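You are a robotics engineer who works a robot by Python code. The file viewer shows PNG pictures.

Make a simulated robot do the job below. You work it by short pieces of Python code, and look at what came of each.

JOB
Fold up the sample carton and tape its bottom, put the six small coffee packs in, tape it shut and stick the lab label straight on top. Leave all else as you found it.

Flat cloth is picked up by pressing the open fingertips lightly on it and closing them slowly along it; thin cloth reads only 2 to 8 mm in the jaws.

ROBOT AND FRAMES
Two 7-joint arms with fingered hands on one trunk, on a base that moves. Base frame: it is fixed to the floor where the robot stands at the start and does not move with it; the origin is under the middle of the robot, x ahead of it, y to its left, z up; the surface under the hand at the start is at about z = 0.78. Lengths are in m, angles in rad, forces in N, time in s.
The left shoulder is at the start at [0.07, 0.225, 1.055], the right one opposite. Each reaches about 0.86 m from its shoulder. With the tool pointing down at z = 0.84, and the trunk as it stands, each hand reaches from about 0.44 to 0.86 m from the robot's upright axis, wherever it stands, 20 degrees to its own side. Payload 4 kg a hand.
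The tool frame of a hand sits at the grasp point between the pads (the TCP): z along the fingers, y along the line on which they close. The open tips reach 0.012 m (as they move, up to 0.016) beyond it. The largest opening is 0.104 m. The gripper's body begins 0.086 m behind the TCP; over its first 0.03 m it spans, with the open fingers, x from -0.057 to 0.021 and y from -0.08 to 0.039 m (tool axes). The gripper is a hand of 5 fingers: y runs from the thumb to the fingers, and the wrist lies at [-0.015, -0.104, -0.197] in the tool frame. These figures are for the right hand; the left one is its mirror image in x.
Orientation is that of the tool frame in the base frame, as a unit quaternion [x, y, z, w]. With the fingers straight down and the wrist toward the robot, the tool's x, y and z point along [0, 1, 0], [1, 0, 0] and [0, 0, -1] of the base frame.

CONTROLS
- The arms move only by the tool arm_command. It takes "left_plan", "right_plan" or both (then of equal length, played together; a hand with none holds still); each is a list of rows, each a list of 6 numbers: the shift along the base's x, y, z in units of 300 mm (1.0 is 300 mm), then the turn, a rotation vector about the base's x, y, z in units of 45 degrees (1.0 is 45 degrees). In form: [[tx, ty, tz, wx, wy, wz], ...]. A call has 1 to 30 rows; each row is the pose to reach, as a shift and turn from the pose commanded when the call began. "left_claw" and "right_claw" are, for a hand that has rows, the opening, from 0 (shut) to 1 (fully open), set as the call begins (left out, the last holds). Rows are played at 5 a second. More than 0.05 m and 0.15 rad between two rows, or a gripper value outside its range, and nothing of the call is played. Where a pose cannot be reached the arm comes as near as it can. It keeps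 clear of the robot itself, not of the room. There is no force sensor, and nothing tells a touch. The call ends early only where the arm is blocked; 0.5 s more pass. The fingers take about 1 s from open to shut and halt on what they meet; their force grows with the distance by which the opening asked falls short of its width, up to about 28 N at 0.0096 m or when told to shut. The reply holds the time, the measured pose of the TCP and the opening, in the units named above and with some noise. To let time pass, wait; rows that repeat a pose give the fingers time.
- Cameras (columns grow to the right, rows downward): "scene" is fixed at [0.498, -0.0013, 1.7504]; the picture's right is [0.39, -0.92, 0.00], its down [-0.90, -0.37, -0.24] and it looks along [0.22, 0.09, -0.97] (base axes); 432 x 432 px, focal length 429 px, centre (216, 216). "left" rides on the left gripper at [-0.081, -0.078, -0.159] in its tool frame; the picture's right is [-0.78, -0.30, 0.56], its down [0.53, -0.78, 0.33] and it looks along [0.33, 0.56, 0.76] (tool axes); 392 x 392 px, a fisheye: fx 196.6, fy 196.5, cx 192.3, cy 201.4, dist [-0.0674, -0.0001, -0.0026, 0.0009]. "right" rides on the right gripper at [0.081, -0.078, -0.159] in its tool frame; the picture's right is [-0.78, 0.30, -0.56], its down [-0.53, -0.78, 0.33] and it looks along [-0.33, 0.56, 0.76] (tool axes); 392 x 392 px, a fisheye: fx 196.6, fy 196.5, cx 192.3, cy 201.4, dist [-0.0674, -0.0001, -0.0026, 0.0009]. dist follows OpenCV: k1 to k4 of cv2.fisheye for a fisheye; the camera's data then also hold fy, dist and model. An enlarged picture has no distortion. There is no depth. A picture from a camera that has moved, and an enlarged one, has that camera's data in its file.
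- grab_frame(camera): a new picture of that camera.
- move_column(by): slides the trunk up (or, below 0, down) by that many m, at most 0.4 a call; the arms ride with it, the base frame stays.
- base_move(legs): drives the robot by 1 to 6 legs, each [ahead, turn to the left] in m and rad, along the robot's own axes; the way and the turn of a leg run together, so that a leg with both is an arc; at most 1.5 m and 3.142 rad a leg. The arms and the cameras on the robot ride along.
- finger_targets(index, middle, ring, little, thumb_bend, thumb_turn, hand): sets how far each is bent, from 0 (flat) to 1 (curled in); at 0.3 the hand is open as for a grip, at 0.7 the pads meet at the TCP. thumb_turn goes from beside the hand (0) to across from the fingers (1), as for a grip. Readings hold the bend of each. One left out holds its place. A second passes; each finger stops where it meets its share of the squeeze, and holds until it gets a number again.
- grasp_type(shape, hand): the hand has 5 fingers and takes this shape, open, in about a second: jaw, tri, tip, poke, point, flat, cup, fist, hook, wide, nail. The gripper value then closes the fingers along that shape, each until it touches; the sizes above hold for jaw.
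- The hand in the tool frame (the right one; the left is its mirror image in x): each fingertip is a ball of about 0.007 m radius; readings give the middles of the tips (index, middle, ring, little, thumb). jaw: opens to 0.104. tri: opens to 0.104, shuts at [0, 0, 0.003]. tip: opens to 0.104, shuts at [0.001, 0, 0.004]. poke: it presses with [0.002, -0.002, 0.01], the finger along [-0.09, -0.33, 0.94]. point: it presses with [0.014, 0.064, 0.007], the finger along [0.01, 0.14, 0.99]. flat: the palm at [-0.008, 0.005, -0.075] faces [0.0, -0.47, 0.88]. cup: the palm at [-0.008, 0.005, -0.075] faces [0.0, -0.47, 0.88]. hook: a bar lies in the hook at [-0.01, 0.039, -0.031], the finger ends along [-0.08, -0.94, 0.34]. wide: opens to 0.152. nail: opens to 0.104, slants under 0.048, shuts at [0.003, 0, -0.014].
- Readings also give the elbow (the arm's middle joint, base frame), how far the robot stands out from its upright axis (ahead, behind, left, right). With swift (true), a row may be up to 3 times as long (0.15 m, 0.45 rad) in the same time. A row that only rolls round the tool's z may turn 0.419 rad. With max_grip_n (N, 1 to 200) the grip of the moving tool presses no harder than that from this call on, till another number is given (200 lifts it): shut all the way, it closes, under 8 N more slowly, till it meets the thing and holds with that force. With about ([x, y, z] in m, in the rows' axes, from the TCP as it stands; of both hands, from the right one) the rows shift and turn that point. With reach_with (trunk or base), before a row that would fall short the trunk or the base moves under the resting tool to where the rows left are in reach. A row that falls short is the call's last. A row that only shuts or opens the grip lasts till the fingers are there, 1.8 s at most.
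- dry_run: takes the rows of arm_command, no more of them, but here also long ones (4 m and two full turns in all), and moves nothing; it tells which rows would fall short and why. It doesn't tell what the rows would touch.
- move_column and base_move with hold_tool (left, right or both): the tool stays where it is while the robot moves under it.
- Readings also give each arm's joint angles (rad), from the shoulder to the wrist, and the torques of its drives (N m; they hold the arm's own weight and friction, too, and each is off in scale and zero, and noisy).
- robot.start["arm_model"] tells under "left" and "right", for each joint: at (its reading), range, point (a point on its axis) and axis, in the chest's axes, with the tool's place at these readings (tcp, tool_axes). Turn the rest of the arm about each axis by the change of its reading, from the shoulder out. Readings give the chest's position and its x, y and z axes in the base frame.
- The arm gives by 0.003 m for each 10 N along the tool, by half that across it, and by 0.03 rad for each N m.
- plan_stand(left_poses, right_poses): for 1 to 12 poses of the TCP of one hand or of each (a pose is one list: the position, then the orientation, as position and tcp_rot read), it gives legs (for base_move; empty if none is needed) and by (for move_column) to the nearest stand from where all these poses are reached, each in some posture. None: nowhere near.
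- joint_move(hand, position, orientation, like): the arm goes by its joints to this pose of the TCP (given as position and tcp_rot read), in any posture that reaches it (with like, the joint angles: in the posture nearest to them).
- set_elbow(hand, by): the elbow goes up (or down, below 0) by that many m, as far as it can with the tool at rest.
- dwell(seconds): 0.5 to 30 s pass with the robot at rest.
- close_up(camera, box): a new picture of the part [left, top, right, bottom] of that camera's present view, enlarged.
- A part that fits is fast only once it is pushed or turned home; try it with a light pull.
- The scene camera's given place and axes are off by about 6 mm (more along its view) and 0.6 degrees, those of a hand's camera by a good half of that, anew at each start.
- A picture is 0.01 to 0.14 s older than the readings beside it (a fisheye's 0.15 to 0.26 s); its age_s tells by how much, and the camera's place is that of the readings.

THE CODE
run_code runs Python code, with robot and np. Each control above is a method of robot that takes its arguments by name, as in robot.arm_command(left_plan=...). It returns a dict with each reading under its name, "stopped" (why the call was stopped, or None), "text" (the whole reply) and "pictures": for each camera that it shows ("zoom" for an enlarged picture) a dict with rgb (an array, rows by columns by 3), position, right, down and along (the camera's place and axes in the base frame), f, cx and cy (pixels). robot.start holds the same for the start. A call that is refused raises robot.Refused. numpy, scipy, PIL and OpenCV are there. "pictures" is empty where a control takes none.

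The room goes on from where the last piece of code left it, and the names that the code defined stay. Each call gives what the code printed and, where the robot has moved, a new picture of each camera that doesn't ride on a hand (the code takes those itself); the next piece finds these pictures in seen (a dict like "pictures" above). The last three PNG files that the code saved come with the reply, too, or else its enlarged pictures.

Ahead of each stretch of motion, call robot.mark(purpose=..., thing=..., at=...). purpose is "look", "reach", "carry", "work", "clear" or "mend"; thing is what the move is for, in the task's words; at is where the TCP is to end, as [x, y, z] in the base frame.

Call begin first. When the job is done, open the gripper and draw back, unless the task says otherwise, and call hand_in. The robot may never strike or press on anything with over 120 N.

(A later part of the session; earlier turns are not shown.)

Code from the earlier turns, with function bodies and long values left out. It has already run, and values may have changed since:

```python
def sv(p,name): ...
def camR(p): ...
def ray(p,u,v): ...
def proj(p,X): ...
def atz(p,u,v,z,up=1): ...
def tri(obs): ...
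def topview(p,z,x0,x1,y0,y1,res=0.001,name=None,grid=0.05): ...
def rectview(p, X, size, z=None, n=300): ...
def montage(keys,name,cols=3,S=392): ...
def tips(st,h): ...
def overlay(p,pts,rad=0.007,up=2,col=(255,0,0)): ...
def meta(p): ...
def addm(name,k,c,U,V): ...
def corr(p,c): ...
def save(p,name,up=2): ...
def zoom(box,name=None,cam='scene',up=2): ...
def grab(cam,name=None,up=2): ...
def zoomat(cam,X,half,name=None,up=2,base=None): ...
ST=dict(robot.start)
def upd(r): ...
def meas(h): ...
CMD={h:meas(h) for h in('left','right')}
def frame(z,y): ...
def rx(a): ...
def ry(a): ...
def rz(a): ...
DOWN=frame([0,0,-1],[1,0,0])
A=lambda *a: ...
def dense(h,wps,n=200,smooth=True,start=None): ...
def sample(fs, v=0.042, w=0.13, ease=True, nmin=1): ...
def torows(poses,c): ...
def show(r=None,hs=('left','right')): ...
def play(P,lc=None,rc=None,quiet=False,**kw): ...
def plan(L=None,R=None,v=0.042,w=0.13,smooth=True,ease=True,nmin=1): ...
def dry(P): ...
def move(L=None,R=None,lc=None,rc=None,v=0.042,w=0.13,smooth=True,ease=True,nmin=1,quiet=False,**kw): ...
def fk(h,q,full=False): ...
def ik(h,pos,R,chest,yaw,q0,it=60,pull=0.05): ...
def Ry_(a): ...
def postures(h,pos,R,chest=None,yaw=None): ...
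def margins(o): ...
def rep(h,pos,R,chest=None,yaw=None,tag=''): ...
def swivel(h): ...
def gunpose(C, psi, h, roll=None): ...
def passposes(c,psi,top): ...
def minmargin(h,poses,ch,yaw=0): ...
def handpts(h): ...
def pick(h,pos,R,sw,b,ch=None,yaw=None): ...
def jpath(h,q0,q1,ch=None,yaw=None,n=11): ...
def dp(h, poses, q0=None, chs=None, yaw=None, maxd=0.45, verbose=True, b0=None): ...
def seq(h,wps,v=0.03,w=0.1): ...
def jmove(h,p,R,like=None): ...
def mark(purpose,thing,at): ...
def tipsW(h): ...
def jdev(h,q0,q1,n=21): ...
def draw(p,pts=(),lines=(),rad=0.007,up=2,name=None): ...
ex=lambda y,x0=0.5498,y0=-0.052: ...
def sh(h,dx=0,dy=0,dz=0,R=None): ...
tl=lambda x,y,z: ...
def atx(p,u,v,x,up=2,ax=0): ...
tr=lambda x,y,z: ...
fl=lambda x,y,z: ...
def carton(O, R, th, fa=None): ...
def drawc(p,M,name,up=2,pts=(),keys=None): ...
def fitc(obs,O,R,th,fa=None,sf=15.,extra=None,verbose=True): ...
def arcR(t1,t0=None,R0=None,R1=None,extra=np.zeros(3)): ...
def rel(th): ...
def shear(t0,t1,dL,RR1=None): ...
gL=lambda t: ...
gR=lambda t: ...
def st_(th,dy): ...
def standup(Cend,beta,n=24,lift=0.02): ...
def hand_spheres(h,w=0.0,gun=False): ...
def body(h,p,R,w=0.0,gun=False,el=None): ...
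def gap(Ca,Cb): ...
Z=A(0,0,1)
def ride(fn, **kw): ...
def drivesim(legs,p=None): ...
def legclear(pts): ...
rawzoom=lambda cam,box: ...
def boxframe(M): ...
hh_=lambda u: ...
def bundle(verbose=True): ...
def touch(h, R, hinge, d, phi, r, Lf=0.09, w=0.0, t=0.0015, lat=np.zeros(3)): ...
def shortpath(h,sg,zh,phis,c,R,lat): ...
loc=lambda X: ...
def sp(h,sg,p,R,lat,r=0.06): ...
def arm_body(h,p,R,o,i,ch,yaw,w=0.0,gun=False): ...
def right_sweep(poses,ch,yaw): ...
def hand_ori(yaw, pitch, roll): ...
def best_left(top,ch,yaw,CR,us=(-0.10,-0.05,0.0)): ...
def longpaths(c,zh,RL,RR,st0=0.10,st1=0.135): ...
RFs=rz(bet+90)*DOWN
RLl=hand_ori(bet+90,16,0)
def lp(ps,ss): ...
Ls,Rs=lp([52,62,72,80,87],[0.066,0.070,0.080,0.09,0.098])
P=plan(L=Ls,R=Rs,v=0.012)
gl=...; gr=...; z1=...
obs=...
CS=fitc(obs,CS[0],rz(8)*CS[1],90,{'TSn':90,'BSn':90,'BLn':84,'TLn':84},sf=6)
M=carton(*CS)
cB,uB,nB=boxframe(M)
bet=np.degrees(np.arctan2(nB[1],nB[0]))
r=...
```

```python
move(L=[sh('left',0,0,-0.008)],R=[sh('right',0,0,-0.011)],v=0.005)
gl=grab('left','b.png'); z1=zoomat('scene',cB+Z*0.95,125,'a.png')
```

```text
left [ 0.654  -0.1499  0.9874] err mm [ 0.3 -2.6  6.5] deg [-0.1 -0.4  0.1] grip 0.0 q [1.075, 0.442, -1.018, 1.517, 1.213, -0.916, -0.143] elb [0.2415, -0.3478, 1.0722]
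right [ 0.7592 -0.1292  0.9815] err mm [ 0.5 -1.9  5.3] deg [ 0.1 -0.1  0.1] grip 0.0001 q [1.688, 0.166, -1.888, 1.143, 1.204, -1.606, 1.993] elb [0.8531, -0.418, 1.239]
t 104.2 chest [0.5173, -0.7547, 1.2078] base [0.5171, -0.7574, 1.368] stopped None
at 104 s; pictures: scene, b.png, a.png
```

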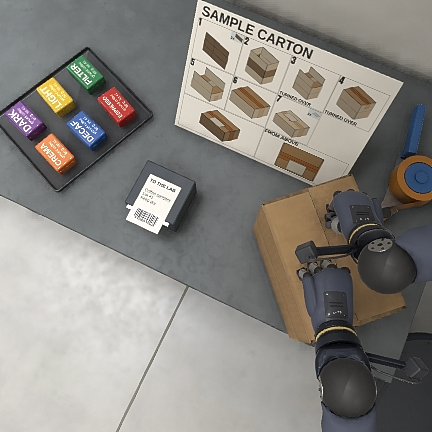

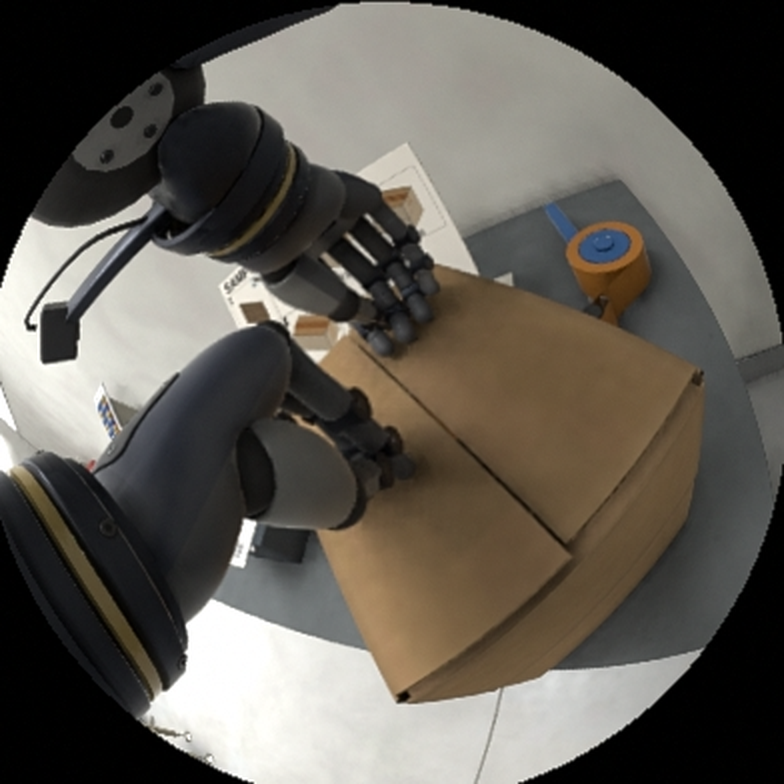

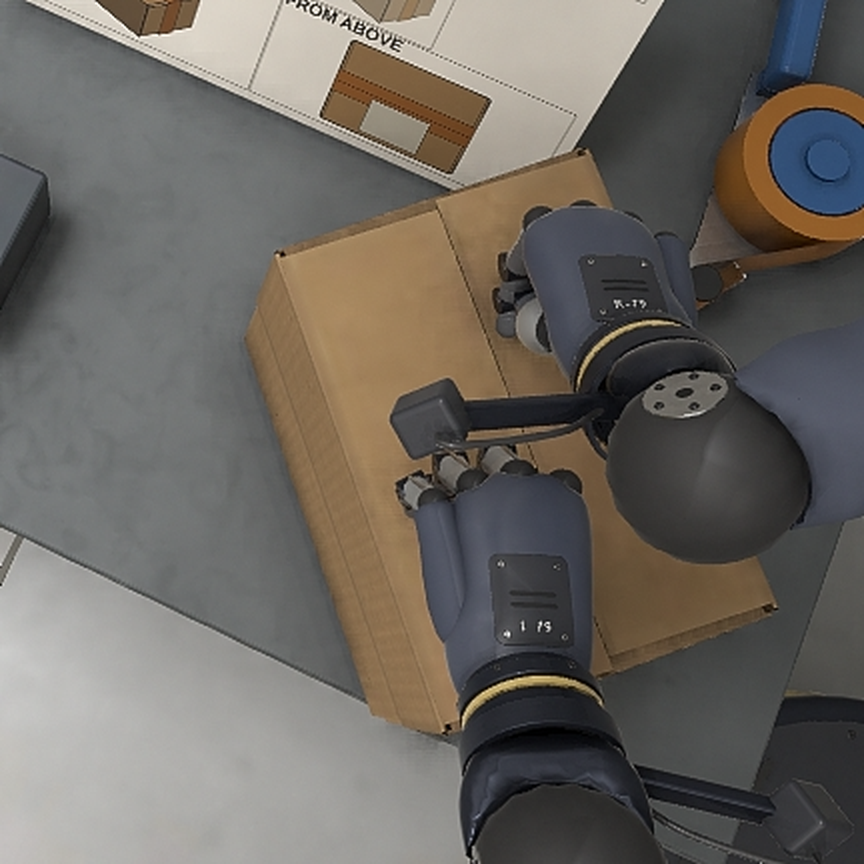

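```python
za=zoom([240,225,340,325],'a.png',cam='left')
zb=zoomat('scene',cB-uB*0.125+Z*0.975,25,'b.png')
zc=zoomat('scene',cB+uB*0.125+Z*0.975,25,'c.png')
print(tipsW('left'),tipsW('right'),ST['left_joint torques'],ST['right_joint torques'])
```

```text
[[ 0.6582 -0.1566  0.9844]
 [ 0.655  -0.1392  0.9857]
 [ 0.6465 -0.1249  0.9883]
 [ 0.6415 -0.1089  0.9996]
 [ 0.657  -0.1479  0.9895]] [[ 0.7539 -0.1245  0.9815]
 [ 0.7593 -0.1408  0.9811]
 [ 0.7715 -0.1546  0.9806]
 [ 0.7798 -0.1663  0.9929]
 [ 0.776  -0.1245  0.9886]] [14.08, 0.31, 5.07, 1.92, -0.03, 0.02, 0.11] [15.84, -0.87, 3.09, -1.67, 0.04, -0.03, -0.13]
at 104 s; pictures: a.png, b.png, c.png
```

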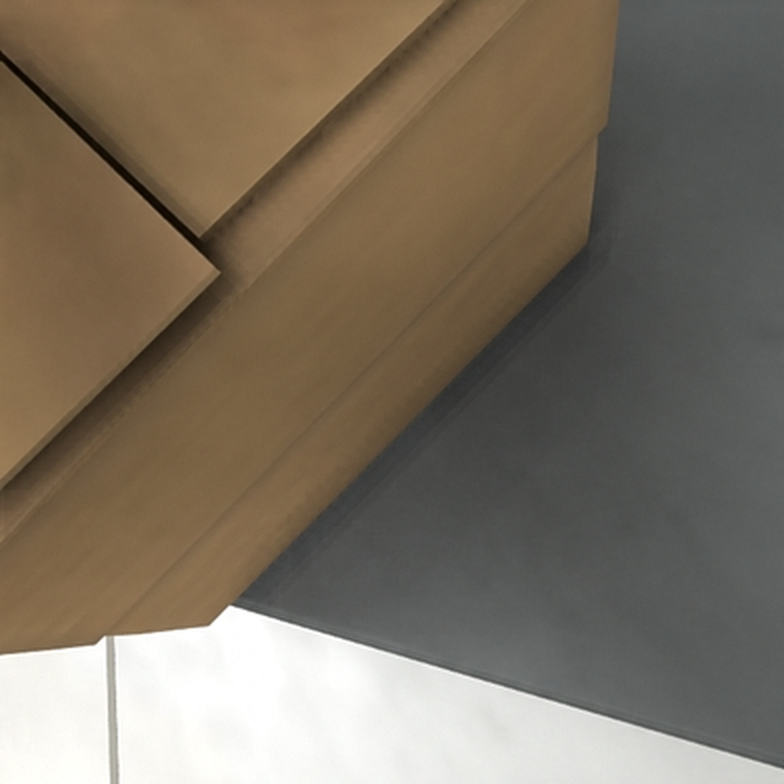

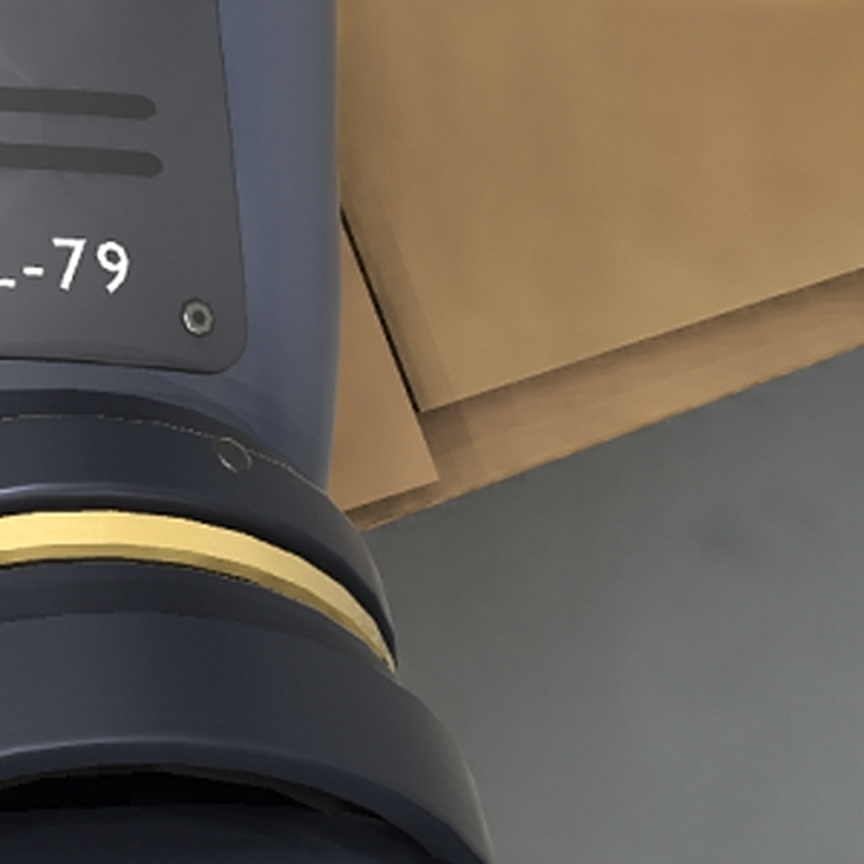

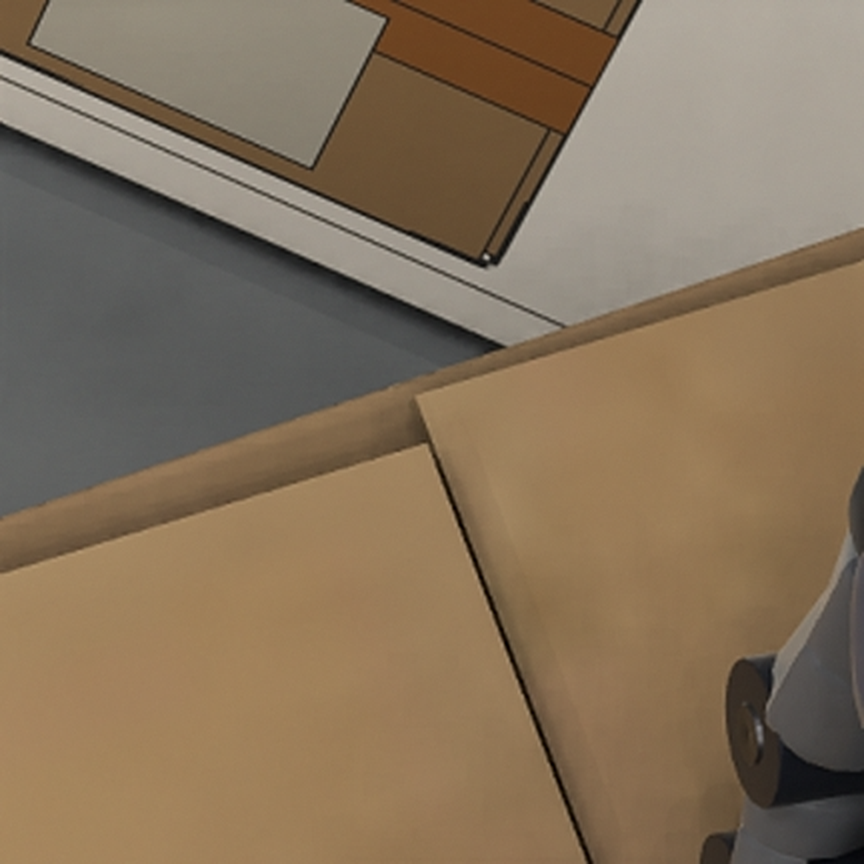

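```python
RG1=rz(95.5)*DOWN
mark('reach','tape tool (handle)',A(1.064,-0.265,0.80))
RH=hand_ori(bet+90-35,0,0)
P1=plan(L=[(CMD['left'][0]-nB*0.004+Z*0.04,RLl),(CMD['left'][0]-nB*0.005+Z*0.078,RLl)],R=[(CMD['right'][0]+nB*0.012+Z*0.04,RFs),(CMD['right'][0]+nB*0.025+Z*0.085,RFs)],v=0.025,ease=False)
P2=sample({'left':dense('left',[(cB-uB*0.065+Z*1.062,RH)],start=P1['left'][-1]),'right':dense('right',[(A(0.90,-0.25,1.05),rz(55)*DOWN),(A(1.03,-0.285,0.97),rz(90)*DOWN),(A(1.06,-0.268,0.90),RG1)],start=P1['right'][-1])})
P={h:P1[h]+P2[h] for h in P1}; r=dry(P)
if 'every row' in r['text']:
    play(P1,quiet=True); play(P2,lc=0.65,rc=0.6)
    gl=grab('left','b.png'); gr=grab('right','c.png'); z1=zoom([232,80,432,360],'a.png')
```

```text
17 rows: every row is in reach
left fingertips at the last pose, as now bent (base frame): [[0.658, -0.2, 1.06], [0.66, -0.183, 1.06], [0.658, -0.166, 1.063], [0.659, -0.149, 1.075], [0.661, -0.191, 1.064]]
right fingertips at the last pose, as now bent (base frame): [[1.055, -0.272, 0.901], [1.072, -0.272, 0.901], [1.089, -0.263, 0.901], [1.102, -0.259, 0.913], [1.06, -0.252, 0.908]]
left [ 0.6569 -0.1923  1.0629] err mm [ 0.2 -0.8  0.9] deg [ 0.2  0.  -0.1] grip 0.0673 q [1.337, 0.312, -1.044, 1.412, 1.435, -1.346, -0.283] elb [0.2934, -0.3141, 1.1455]
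right [ 1.0613 -0.2697  0.9003] err mm [ 1.3 -1.7  0.3] deg [ 0.  -0.2  0. ] grip 0.0632 q [1.606, 1.211, -1.972, 1.463, 1.695, -0.562, -0.112] elb [1.0741, -0.663, 1.2052]
t 108.7 chest [0.5169, -0.7542, 1.2095] base [0.5171, -0.7574, 1.368] stopped None
at 109 s; pictures: scene, b.png, c.png, a.png
```

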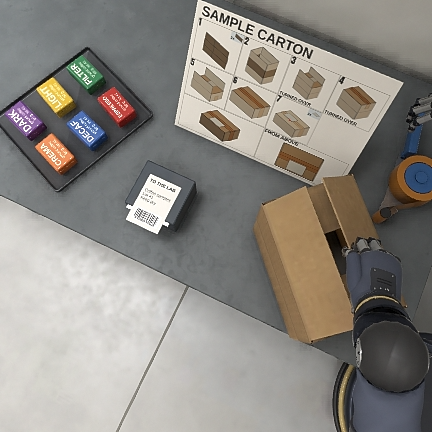

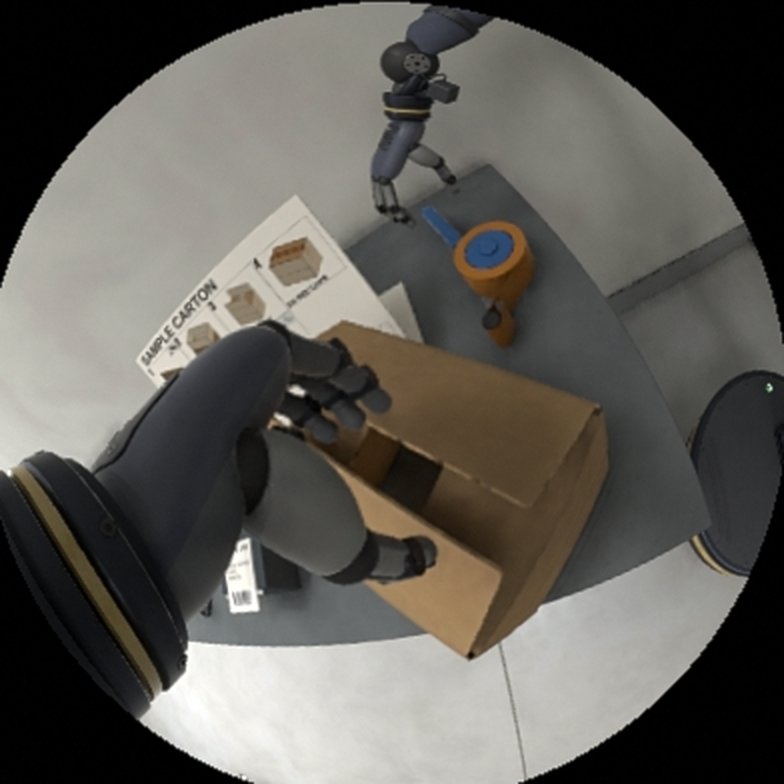

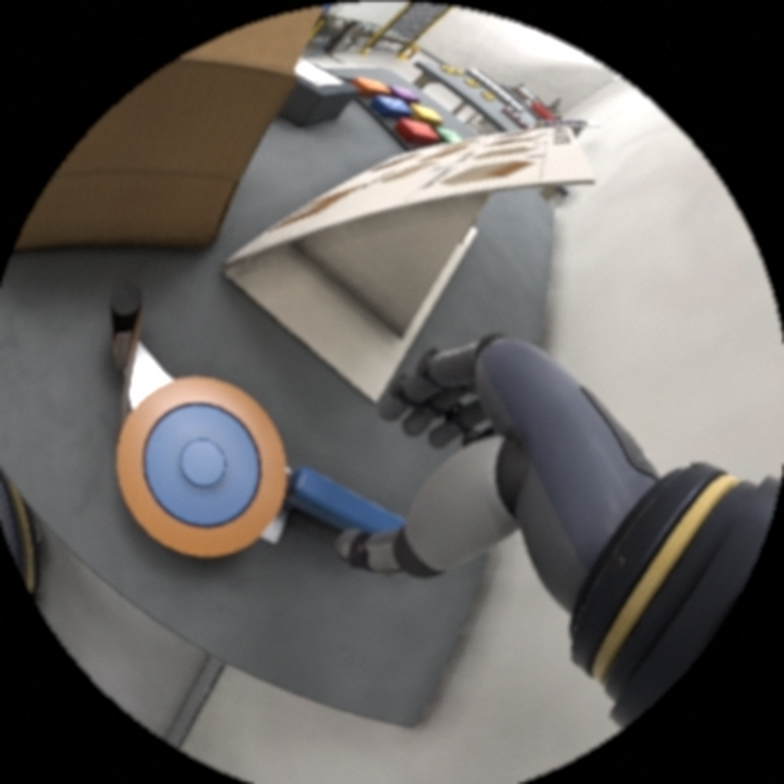

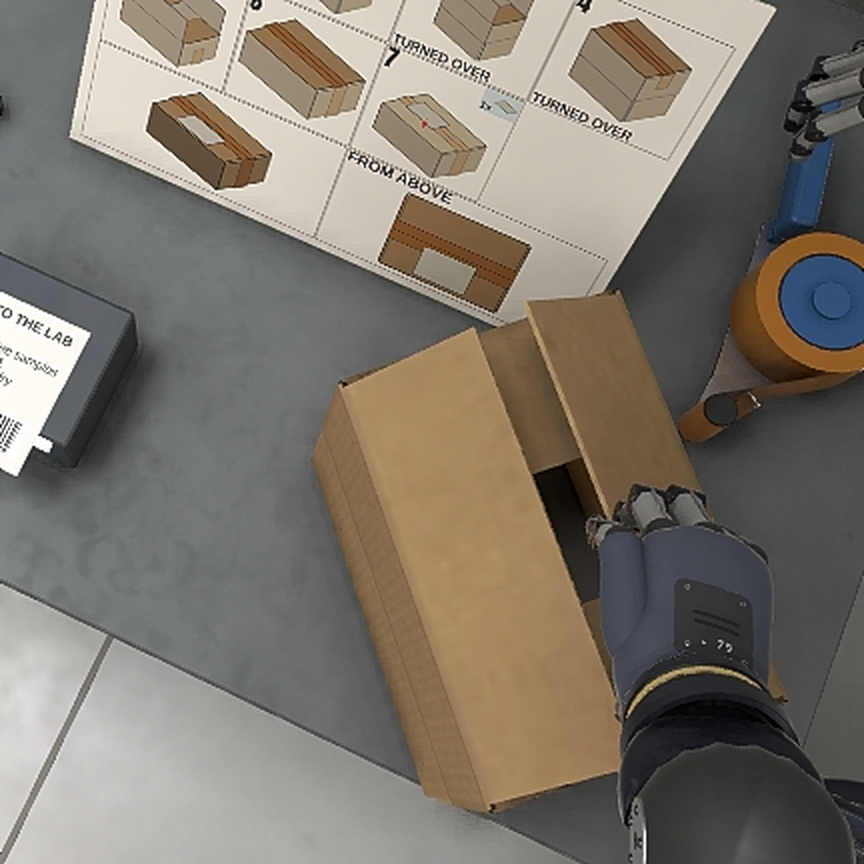

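```python
ga=zoom([120,215,220,295],'a.png',cam='right')
gb=zoom([42,132,102,212],'b.png',cam='right')
gc=zoom([200,95,280,180],'c.png',cam='left')
gs1=zoom([382,95,432,170]); gs2=zoom([365,180,425,230]); save(gs1,'d.png'); save(gs2,'e.png')
```

```text
at 109 s; pictures: c.png, d.png, e.png
```

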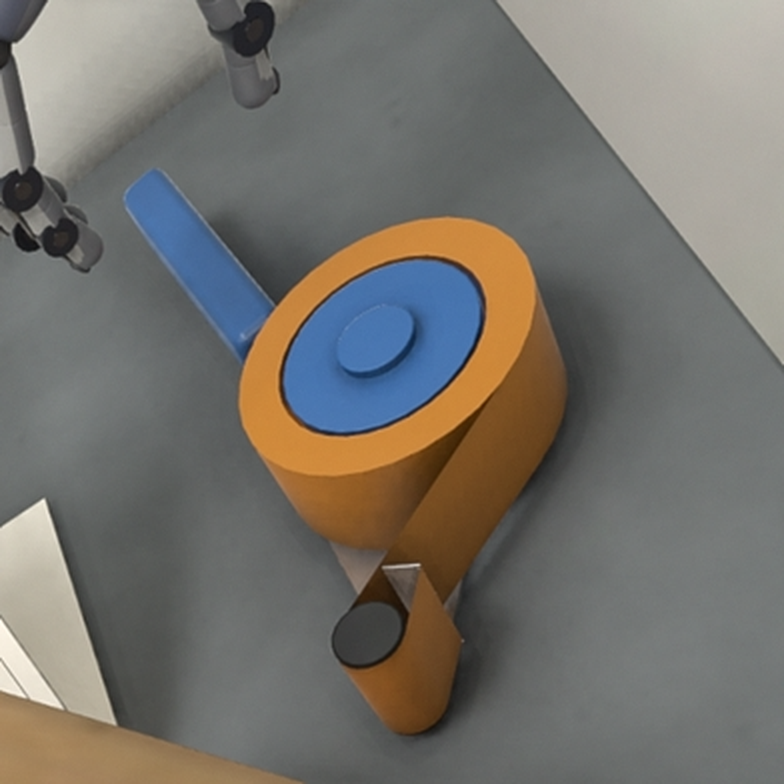

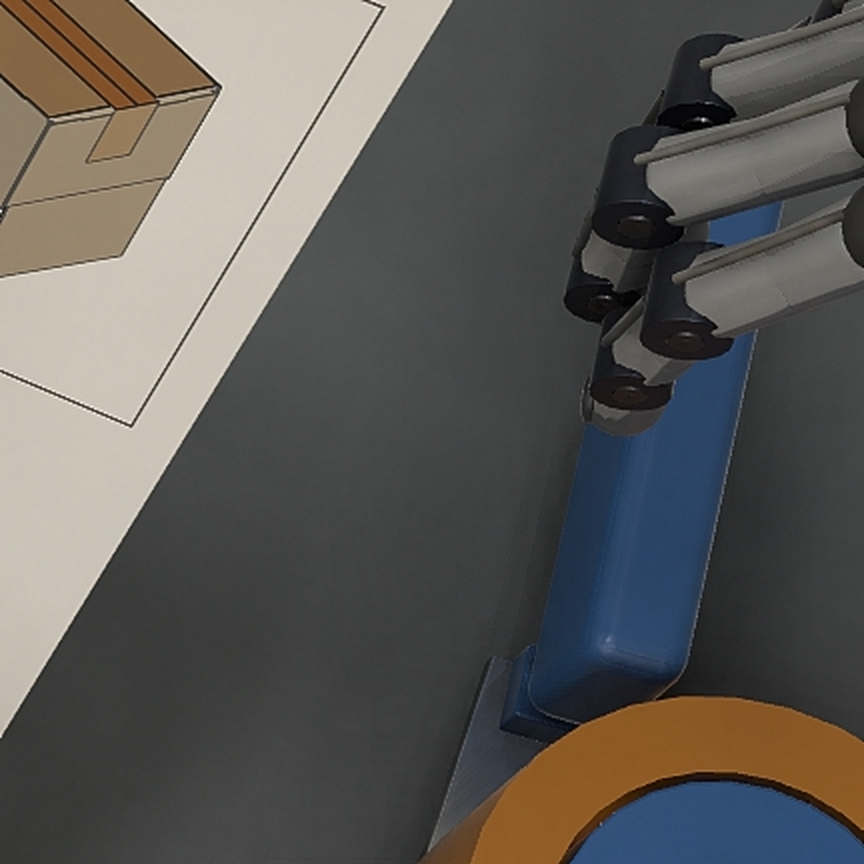

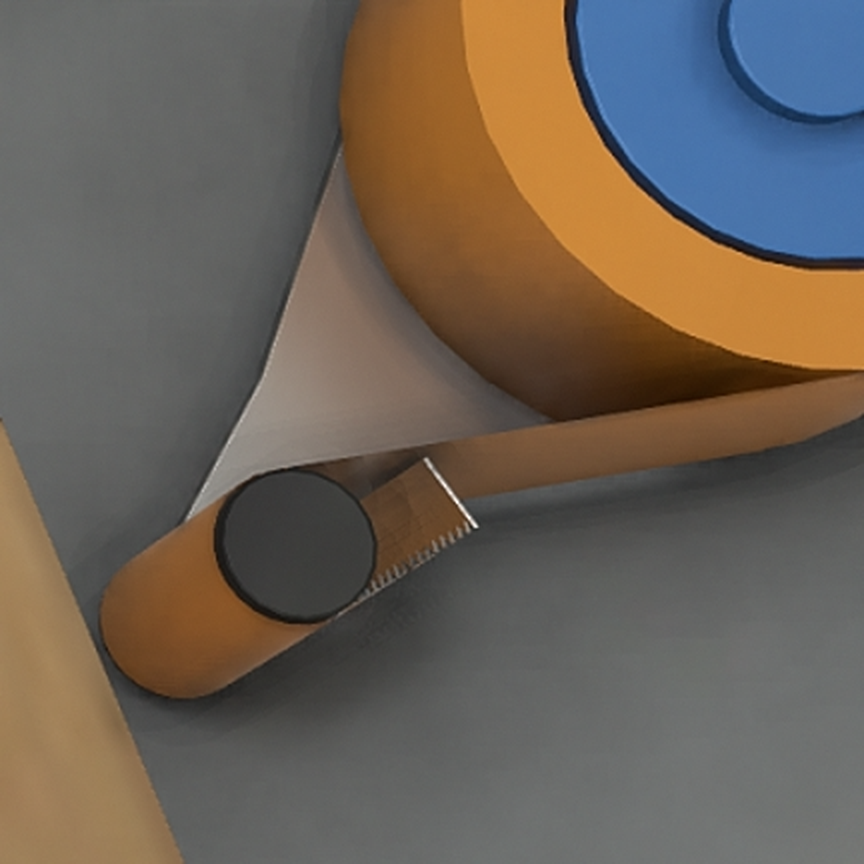

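View /workdir/runs/start0/a.png

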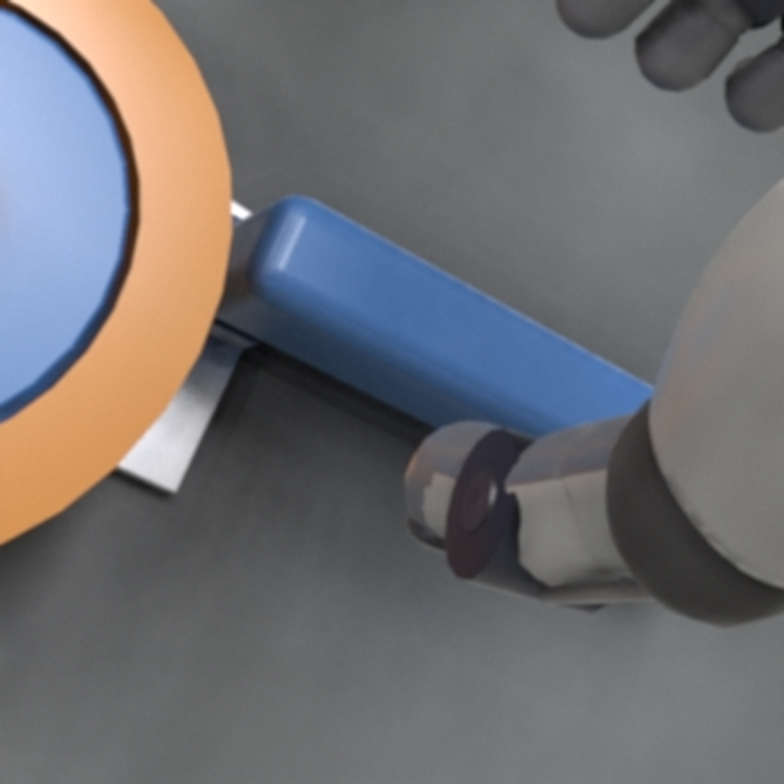

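View /workdir/runs/start0/b.png

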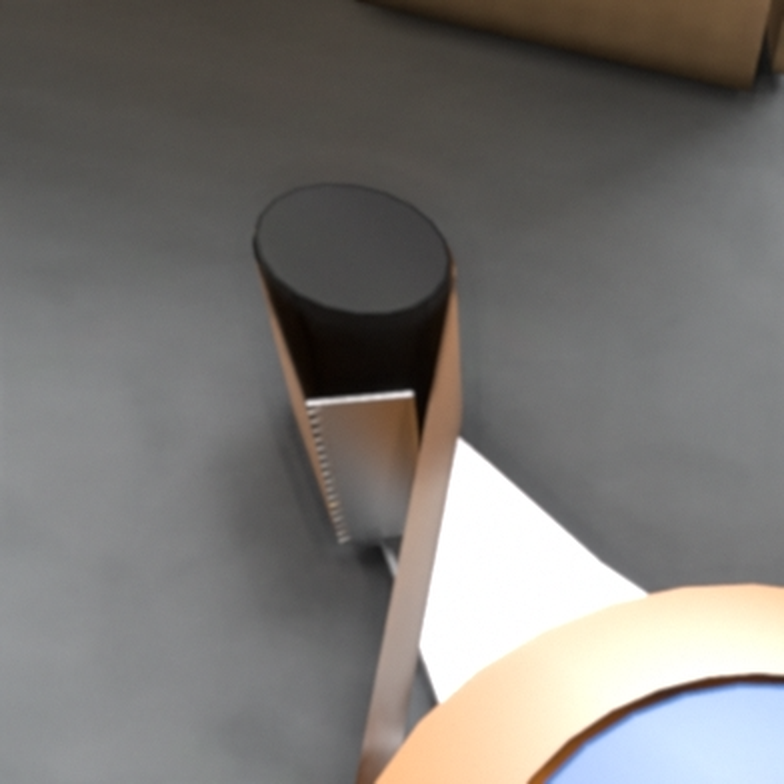

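```python
for n,o in [('roller top',[(gs2,296,546,2),(gb,352,248,2),(gc,368,634,2)]),('blade tip top',[(gs2,476,527,2),(gb,306,403,2),(gc,419,566,2)]),('blade back top',[(gs2,426,459,2),(gb,413,394,2),(gc,383,567,2)]),('blade tip bot',[(gb,343,543,2),(gc,463,642,2)])]:
    print(n, tri(o))
s=grab('scene','s.png'); r_=grab('right','r.png'); l_=grab('left','l.png')
```

```text
roller top (array([ 0.8751, -0.2543,  0.8345]), [0.0017, 0.001, 0.0014])
blade tip top (array([ 0.8892, -0.2786,  0.8336]), [0.0014, 0.001, 0.0012])
blade back top (array([ 0.8967, -0.2684,  0.8338]), [0.0015, 0.0006, 0.0014])
blade tip bot (array([ 0.89  , -0.2791,  0.7837]), [0.0004, 0.0004])
at 109 s; pictures: s.png, r.png, l.png
```

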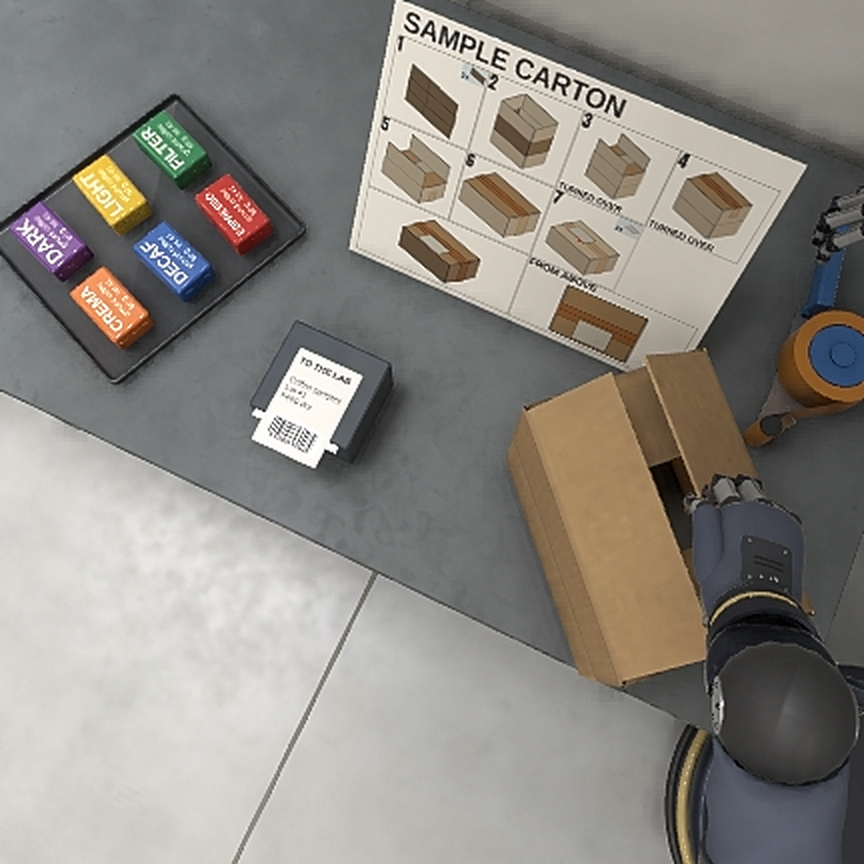

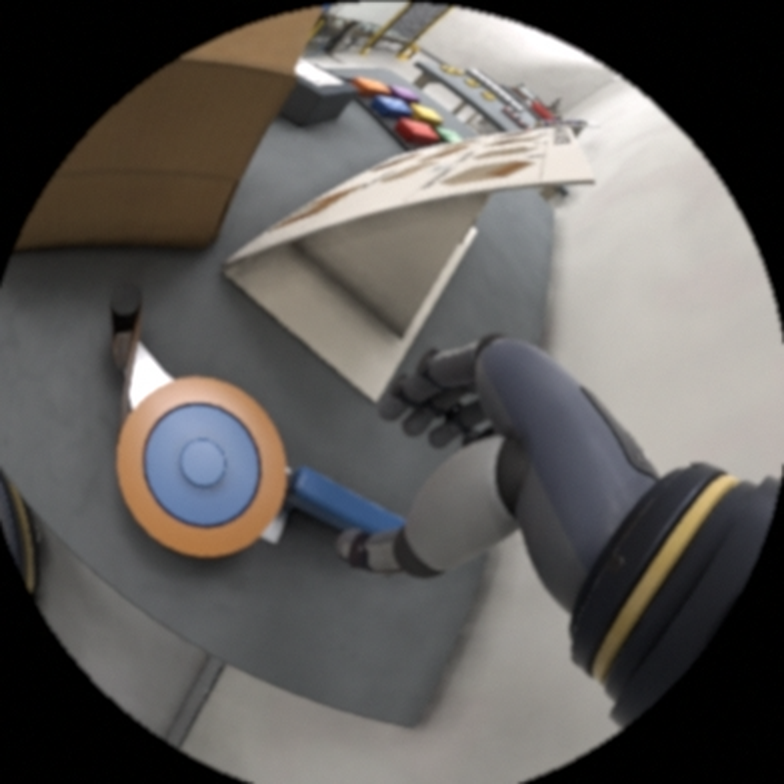

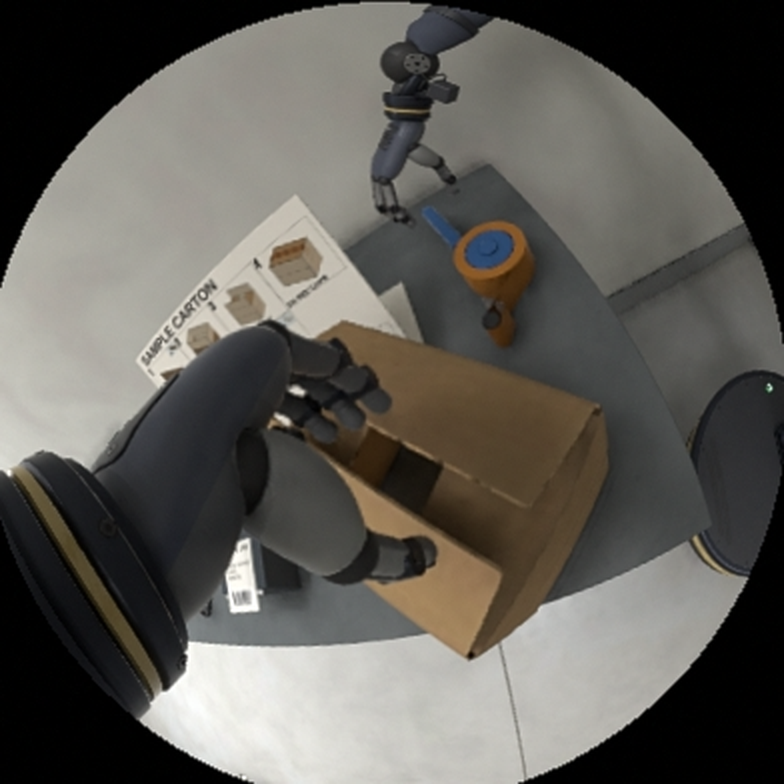

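```python
ha=zoomat('right',A(1.05,-0.27,0.81),60,'a.png',base=r_)
hb=zoomat('left',A(1.05,-0.27,0.81),34,'b.png',base=l_)
hc=zoomat('scene',A(1.03,-0.27,0.81),40,'c.png')
print(ha['rgb'].shape,hb['rgb'].shape,hc['rgb'].shape)
```

```text
(392, 392, 3) (392, 392, 3) (432, 432, 3)
at 109 s; pictures: a.png, b.png, c.png
```

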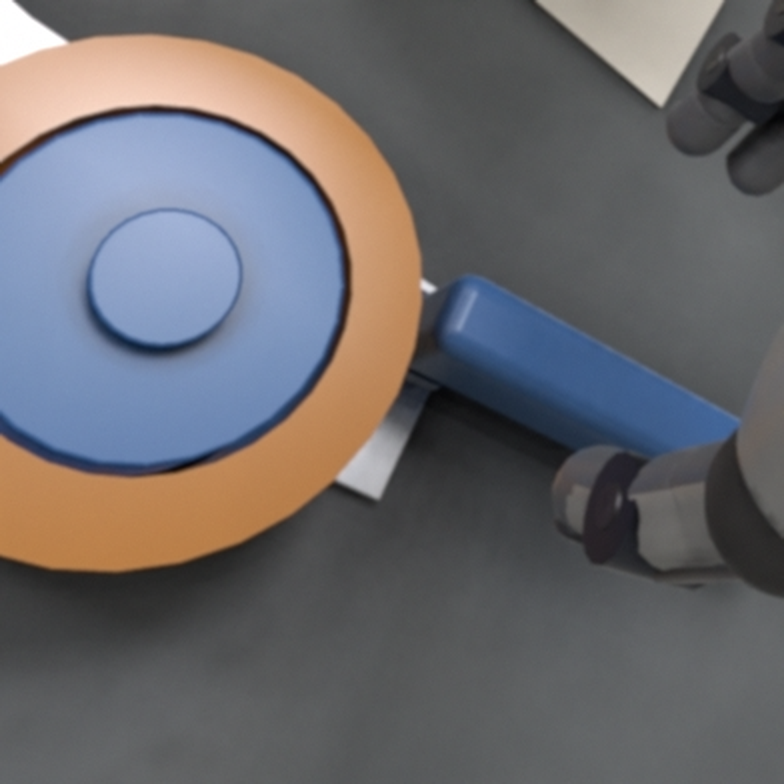

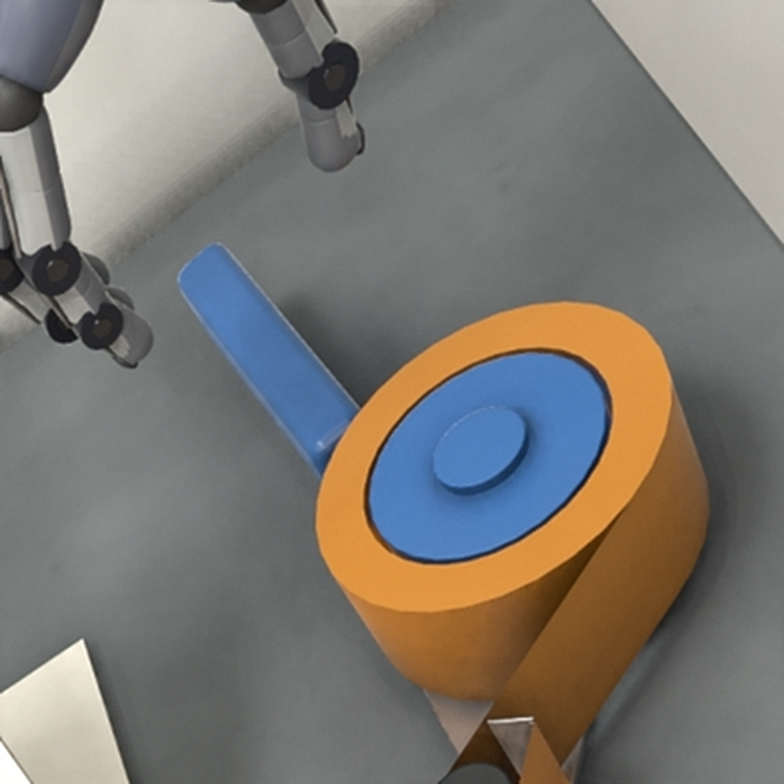

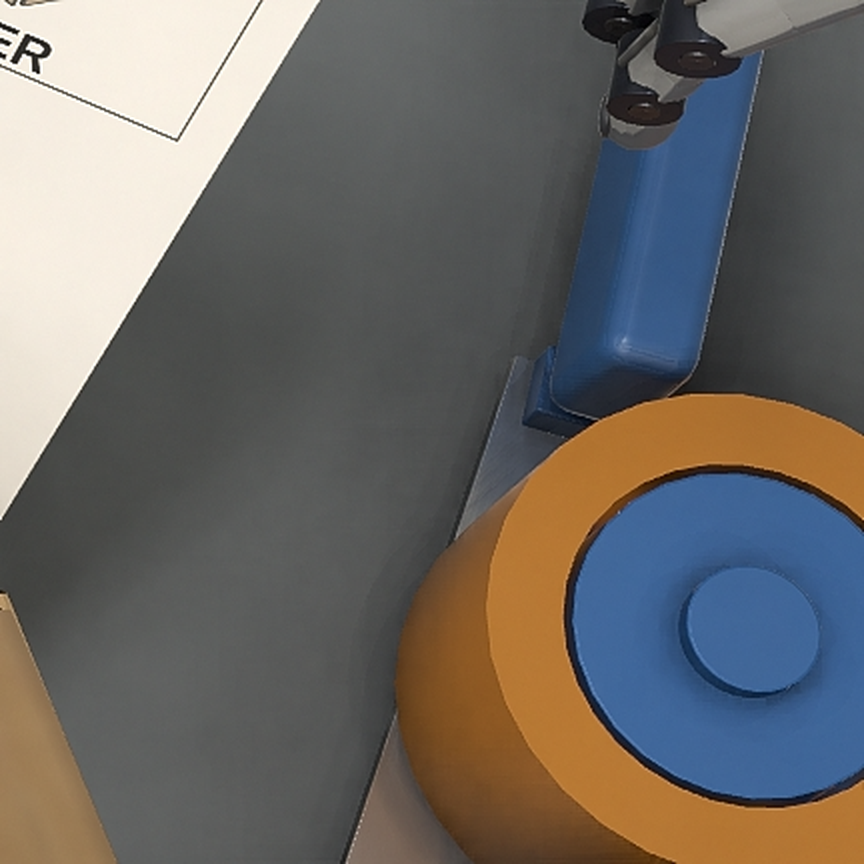

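```python
print('hub',tri([(ha,166,277,2),(hb,480,447,2),(hc,754,629,2)]))
print('handle near top mid',tri([(ha,462,312,2),(hb,334,440,2),(hc,655,358,2)]))
for z in (0.815,0.82,0.825,0.83):
    print(z,'far end',atz(hb,198,258,z,2),'near',atz(hb,334,440,z,2),atz(ha,462,312,z,2),atz(hc,655,358,z,2))
print('plate corner',atz(ha,378,499,0.783,2),atz(hc,516,357,0.783,2))
for z in (0.79,0.795,0.80): print('bottom edge',z,atz(hc,553,395,z,2),atz(hc,603,140,z,2), atz(ha,440,385,z,2),atz(ha,570,450,z,2))
print(tipsW('right'))
print([ (k,ST[k]) for k in ST if k.startswith('right')])
```

```text
hub (array([ 0.9858, -0.3034,  0.8367]), [0.0005, 0.0014, 0.0016])
handle near top mid (array([ 1.0451, -0.2698,  0.8216]), [0.0007, 0.0007, 0.0012])
0.815 far end [ 1.184  -0.2584  0.815 ] near [ 1.0536 -0.2691  0.815 ] [ 1.0475 -0.2674  0.815 ] [ 1.0476 -0.2719  0.815 ]
0.82 far end [ 1.1765 -0.2587  0.82  ] near [ 1.0478 -0.2692  0.82  ] [ 1.0462 -0.2693  0.82  ] [ 1.0447 -0.2704  0.82  ]
0.825 far end [ 1.1691 -0.2589  0.825 ] near [ 1.0419 -0.2694  0.825 ] [ 1.0449 -0.2712  0.825 ] [ 1.0418 -0.269   0.825 ]
0.83 far end [ 1.1616 -0.2592  0.83  ] near [ 1.0361 -0.2695  0.83  ] [ 1.0437 -0.2731  0.83  ] [ 1.0389 -0.2675  0.83  ]
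plate corner [ 1.0616 -0.3092  0.783 ] [ 1.0543 -0.2525  0.783 ]
bottom edge 0.79 [ 1.0448 -0.2609  0.79  ] [ 1.1082 -0.2533  0.79  ] [ 1.0589 -0.2783  0.79  ] [ 1.1018 -0.2737  0.79  ]
bottom edge 0.795 [ 1.042  -0.2595  0.795 ] [ 1.1051 -0.252   0.795 ] [ 1.0575 -0.2798  0.795 ] [ 1.0997 -0.2753  0.795 ]
bottom edge 0.8 [ 1.0392 -0.2582  0.8   ] [ 1.1019 -0.2507  0.8   ] [ 1.0561 -0.2813  0.8   ] [ 1.0975 -0.2769  0.8   ]
[[ 1.0511 -0.2322  0.8961]
 [ 1.0683 -0.2306  0.8958]
 [ 1.0844 -0.2282  0.9007]
 [ 1.1001 -0.2246  0.9119]
 [ 1.0645 -0.3092  0.8977]]
[('right_position', [1.0613, -0.2697, 0.9003]), ('right_tcp_rot', [-0.048, 0.999, 0.0, 0.002]), ('right_grip_width', 0.0632), ('right_shape', 'jaw'), ('right_bend', [0.46, 0.46, 0.46, 0.46, 0.46, 1.0]), ('right_fingertips', [[0.0066, 0.0383, 0.0042], [-0.0107, 0.0382, 0.0045], [-0.027, 0.0391, -0.0003], [-0.043, 0.0412, -0.0114], [0.0006, -0.0396, 0.0026]]), ('right_joint angles', [1.606, 1.211, -1.972, 1.463, 1.695, -0.562, -0.112]), ('right_joint torques', [12.81, -1.12, 6.24, -0.64, 0.06, 1.13, -0.04]), ('right_elbow', [1.0741, -0.663, 1.2052]), ("right joints allow a turn about the tool's z of", [0.0, -1.396])]
at 109 s; pictures: none, as the robot has not moved
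```

```python
G1=A(1.0605,-0.2687,0.803)
mark('reach','tape tool (handle)',G1)
P=plan(R=[(G1,RG1)],v=0.03); dry(P)
play(P)
r=play({'right':[CMD['right']]*7},rc=0.0)
print(ST['right_bend'],ST['right_fingertips'],ST['right_joint torques'])
g0=grab('right','r.png'); gl0=grab('left'); zl=zoomat('left',A(1.05,-0.27,0.81),34,'b.png',base=gl0)
```

```text
5 rows: every row is in reach
right fingertips at the last pose, as now bent (base frame): [[1.052, -0.232, 0.8], [1.069, -0.231, 0.8], [1.086, -0.228, 0.804], [1.101, -0.225, 0.816], [1.065, -0.308, 0.801]]
right [ 1.0623 -0.2696  0.8031] err mm [ 1.8 -0.9  0.1] deg [ 0.  -0.2 -0.1] grip 0.0633 q [1.4, 1.096, -2.007, 1.302, 1.838, -0.344, -0.255] elb [1.0617, -0.6335, 1.1702]
t 110.0 chest [0.5178, -0.7535, 1.2088] base [0.5171, -0.7574, 1.368] stopped None
right [ 1.0618 -0.27    0.8032] err mm [ 1.3 -1.3  0.2] deg [ 0.  -0.1  0.1] grip 0.0125 q [1.398, 1.098, -2.004, 1.304, 1.84, -0.346, -0.26] elb [1.0617, -0.6335, 1.1702]
t 113.5 chest [0.5178, -0.7539, 1.2089] base [0.5171, -0.7574, 1.368] stopped None
[0.64, 0.66, 0.67, 0.7, 0.62, 1.0] [[0.001, 0.0139, 0.0044], [-0.0118, 0.0131, 0.0031], [-0.0269, 0.011, 0.0], [-0.0427, 0.0113, -0.0127], [0.0003, -0.0176, 0.0031]] [13.8, 0.69, 5.99, -1.27, 0.23, 1.26, -0.03]
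at 114 s; pictures: scene, r.png, b.png
```

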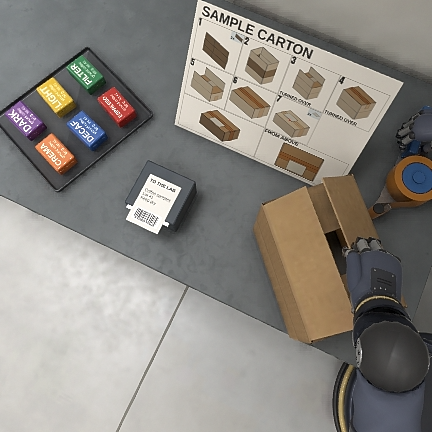

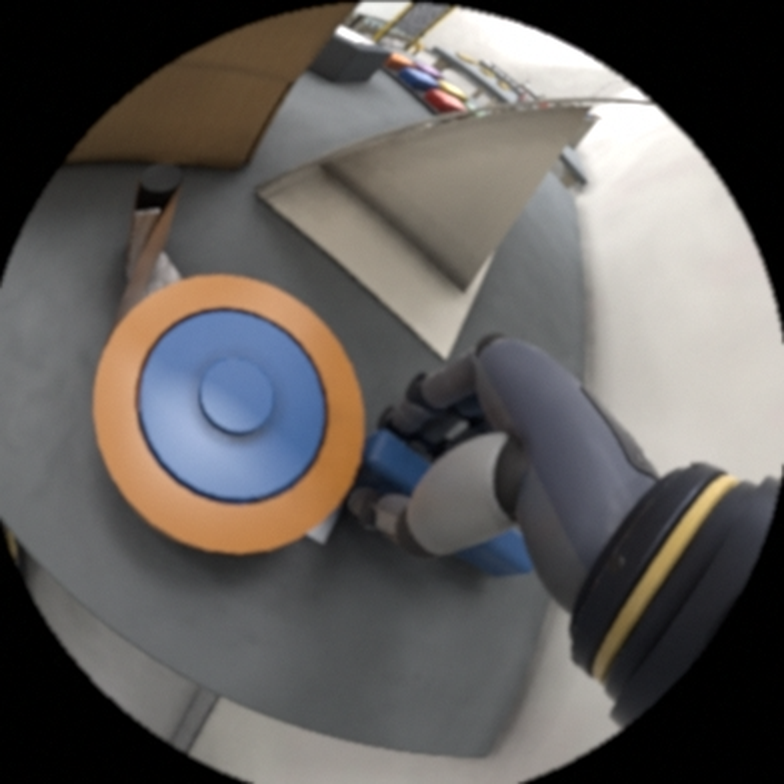

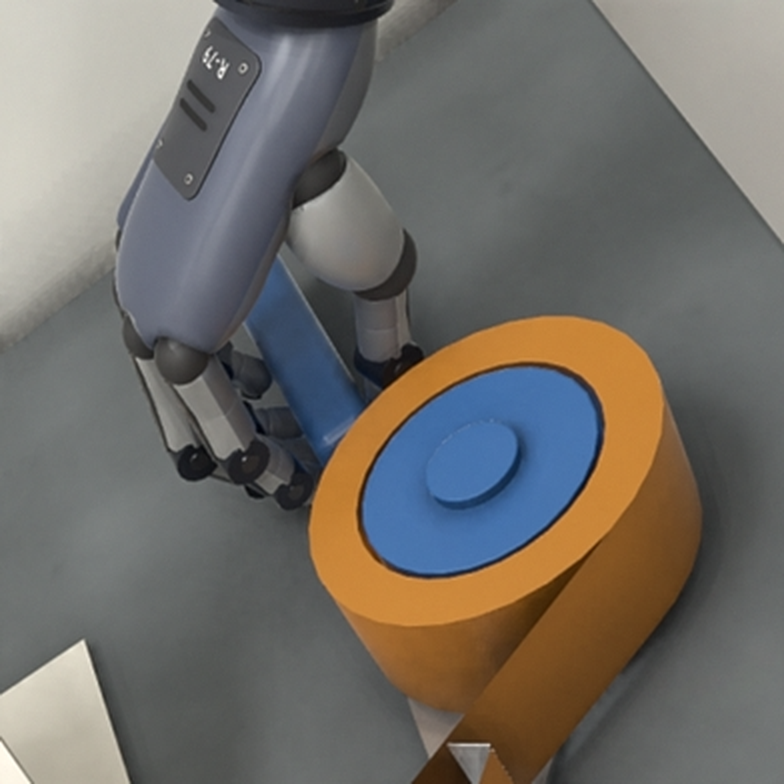

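```python
def totool(h,X):
    p,R=meas(h); return R.inv().apply(np.array(X)-p)
gz0=zoom([30,60,200,230],'a0.png',cam='right'); tq0=np.array(ST['right_joint torques']); M0=meas('right')
mark('carry','tape tool',G1+A(0,0,0.03))
move(R=[sh('right',dz=0.03)],v=0.01)
print(ST['right_bend'],ST['right_fingertips'],np.array(ST['right_joint torques'])-tq0)
gz1=zoom([30,60,200,230],'a1.png',cam='right'); gl1=grab('left'); zl1=zoomat('left',A(0.99,-0.27,0.83),50,'b.png',base=gl1)
```

```text
right [ 1.061  -0.2691  0.8332] err mm [ 0.5 -0.4  0.2] deg [0.2 0.  0. ] grip 0.012 q [1.477, 1.141, -2.011, 1.374, 1.763, -0.401, -0.178] elb [1.0696, -0.6442, 1.1853]
t 115.7 chest [0.5181, -0.7534, 1.2089] base [0.5171, -0.7574, 1.368] stopped None
[0.64, 0.66, 0.67, 0.7, 0.62, 1.0] [[0.0055, 0.0138, 0.0042], [-0.0115, 0.0129, 0.0033], [-0.0285, 0.0114, 0.0008], [-0.0419, 0.0092, -0.0129], [0.0003, -0.0176, 0.0031]] [ 1.61 -0.42  0.85  0.59 -0.04 -0.09  0.05]
at 116 s; pictures: scene, a0.png, a1.png, b.png
```

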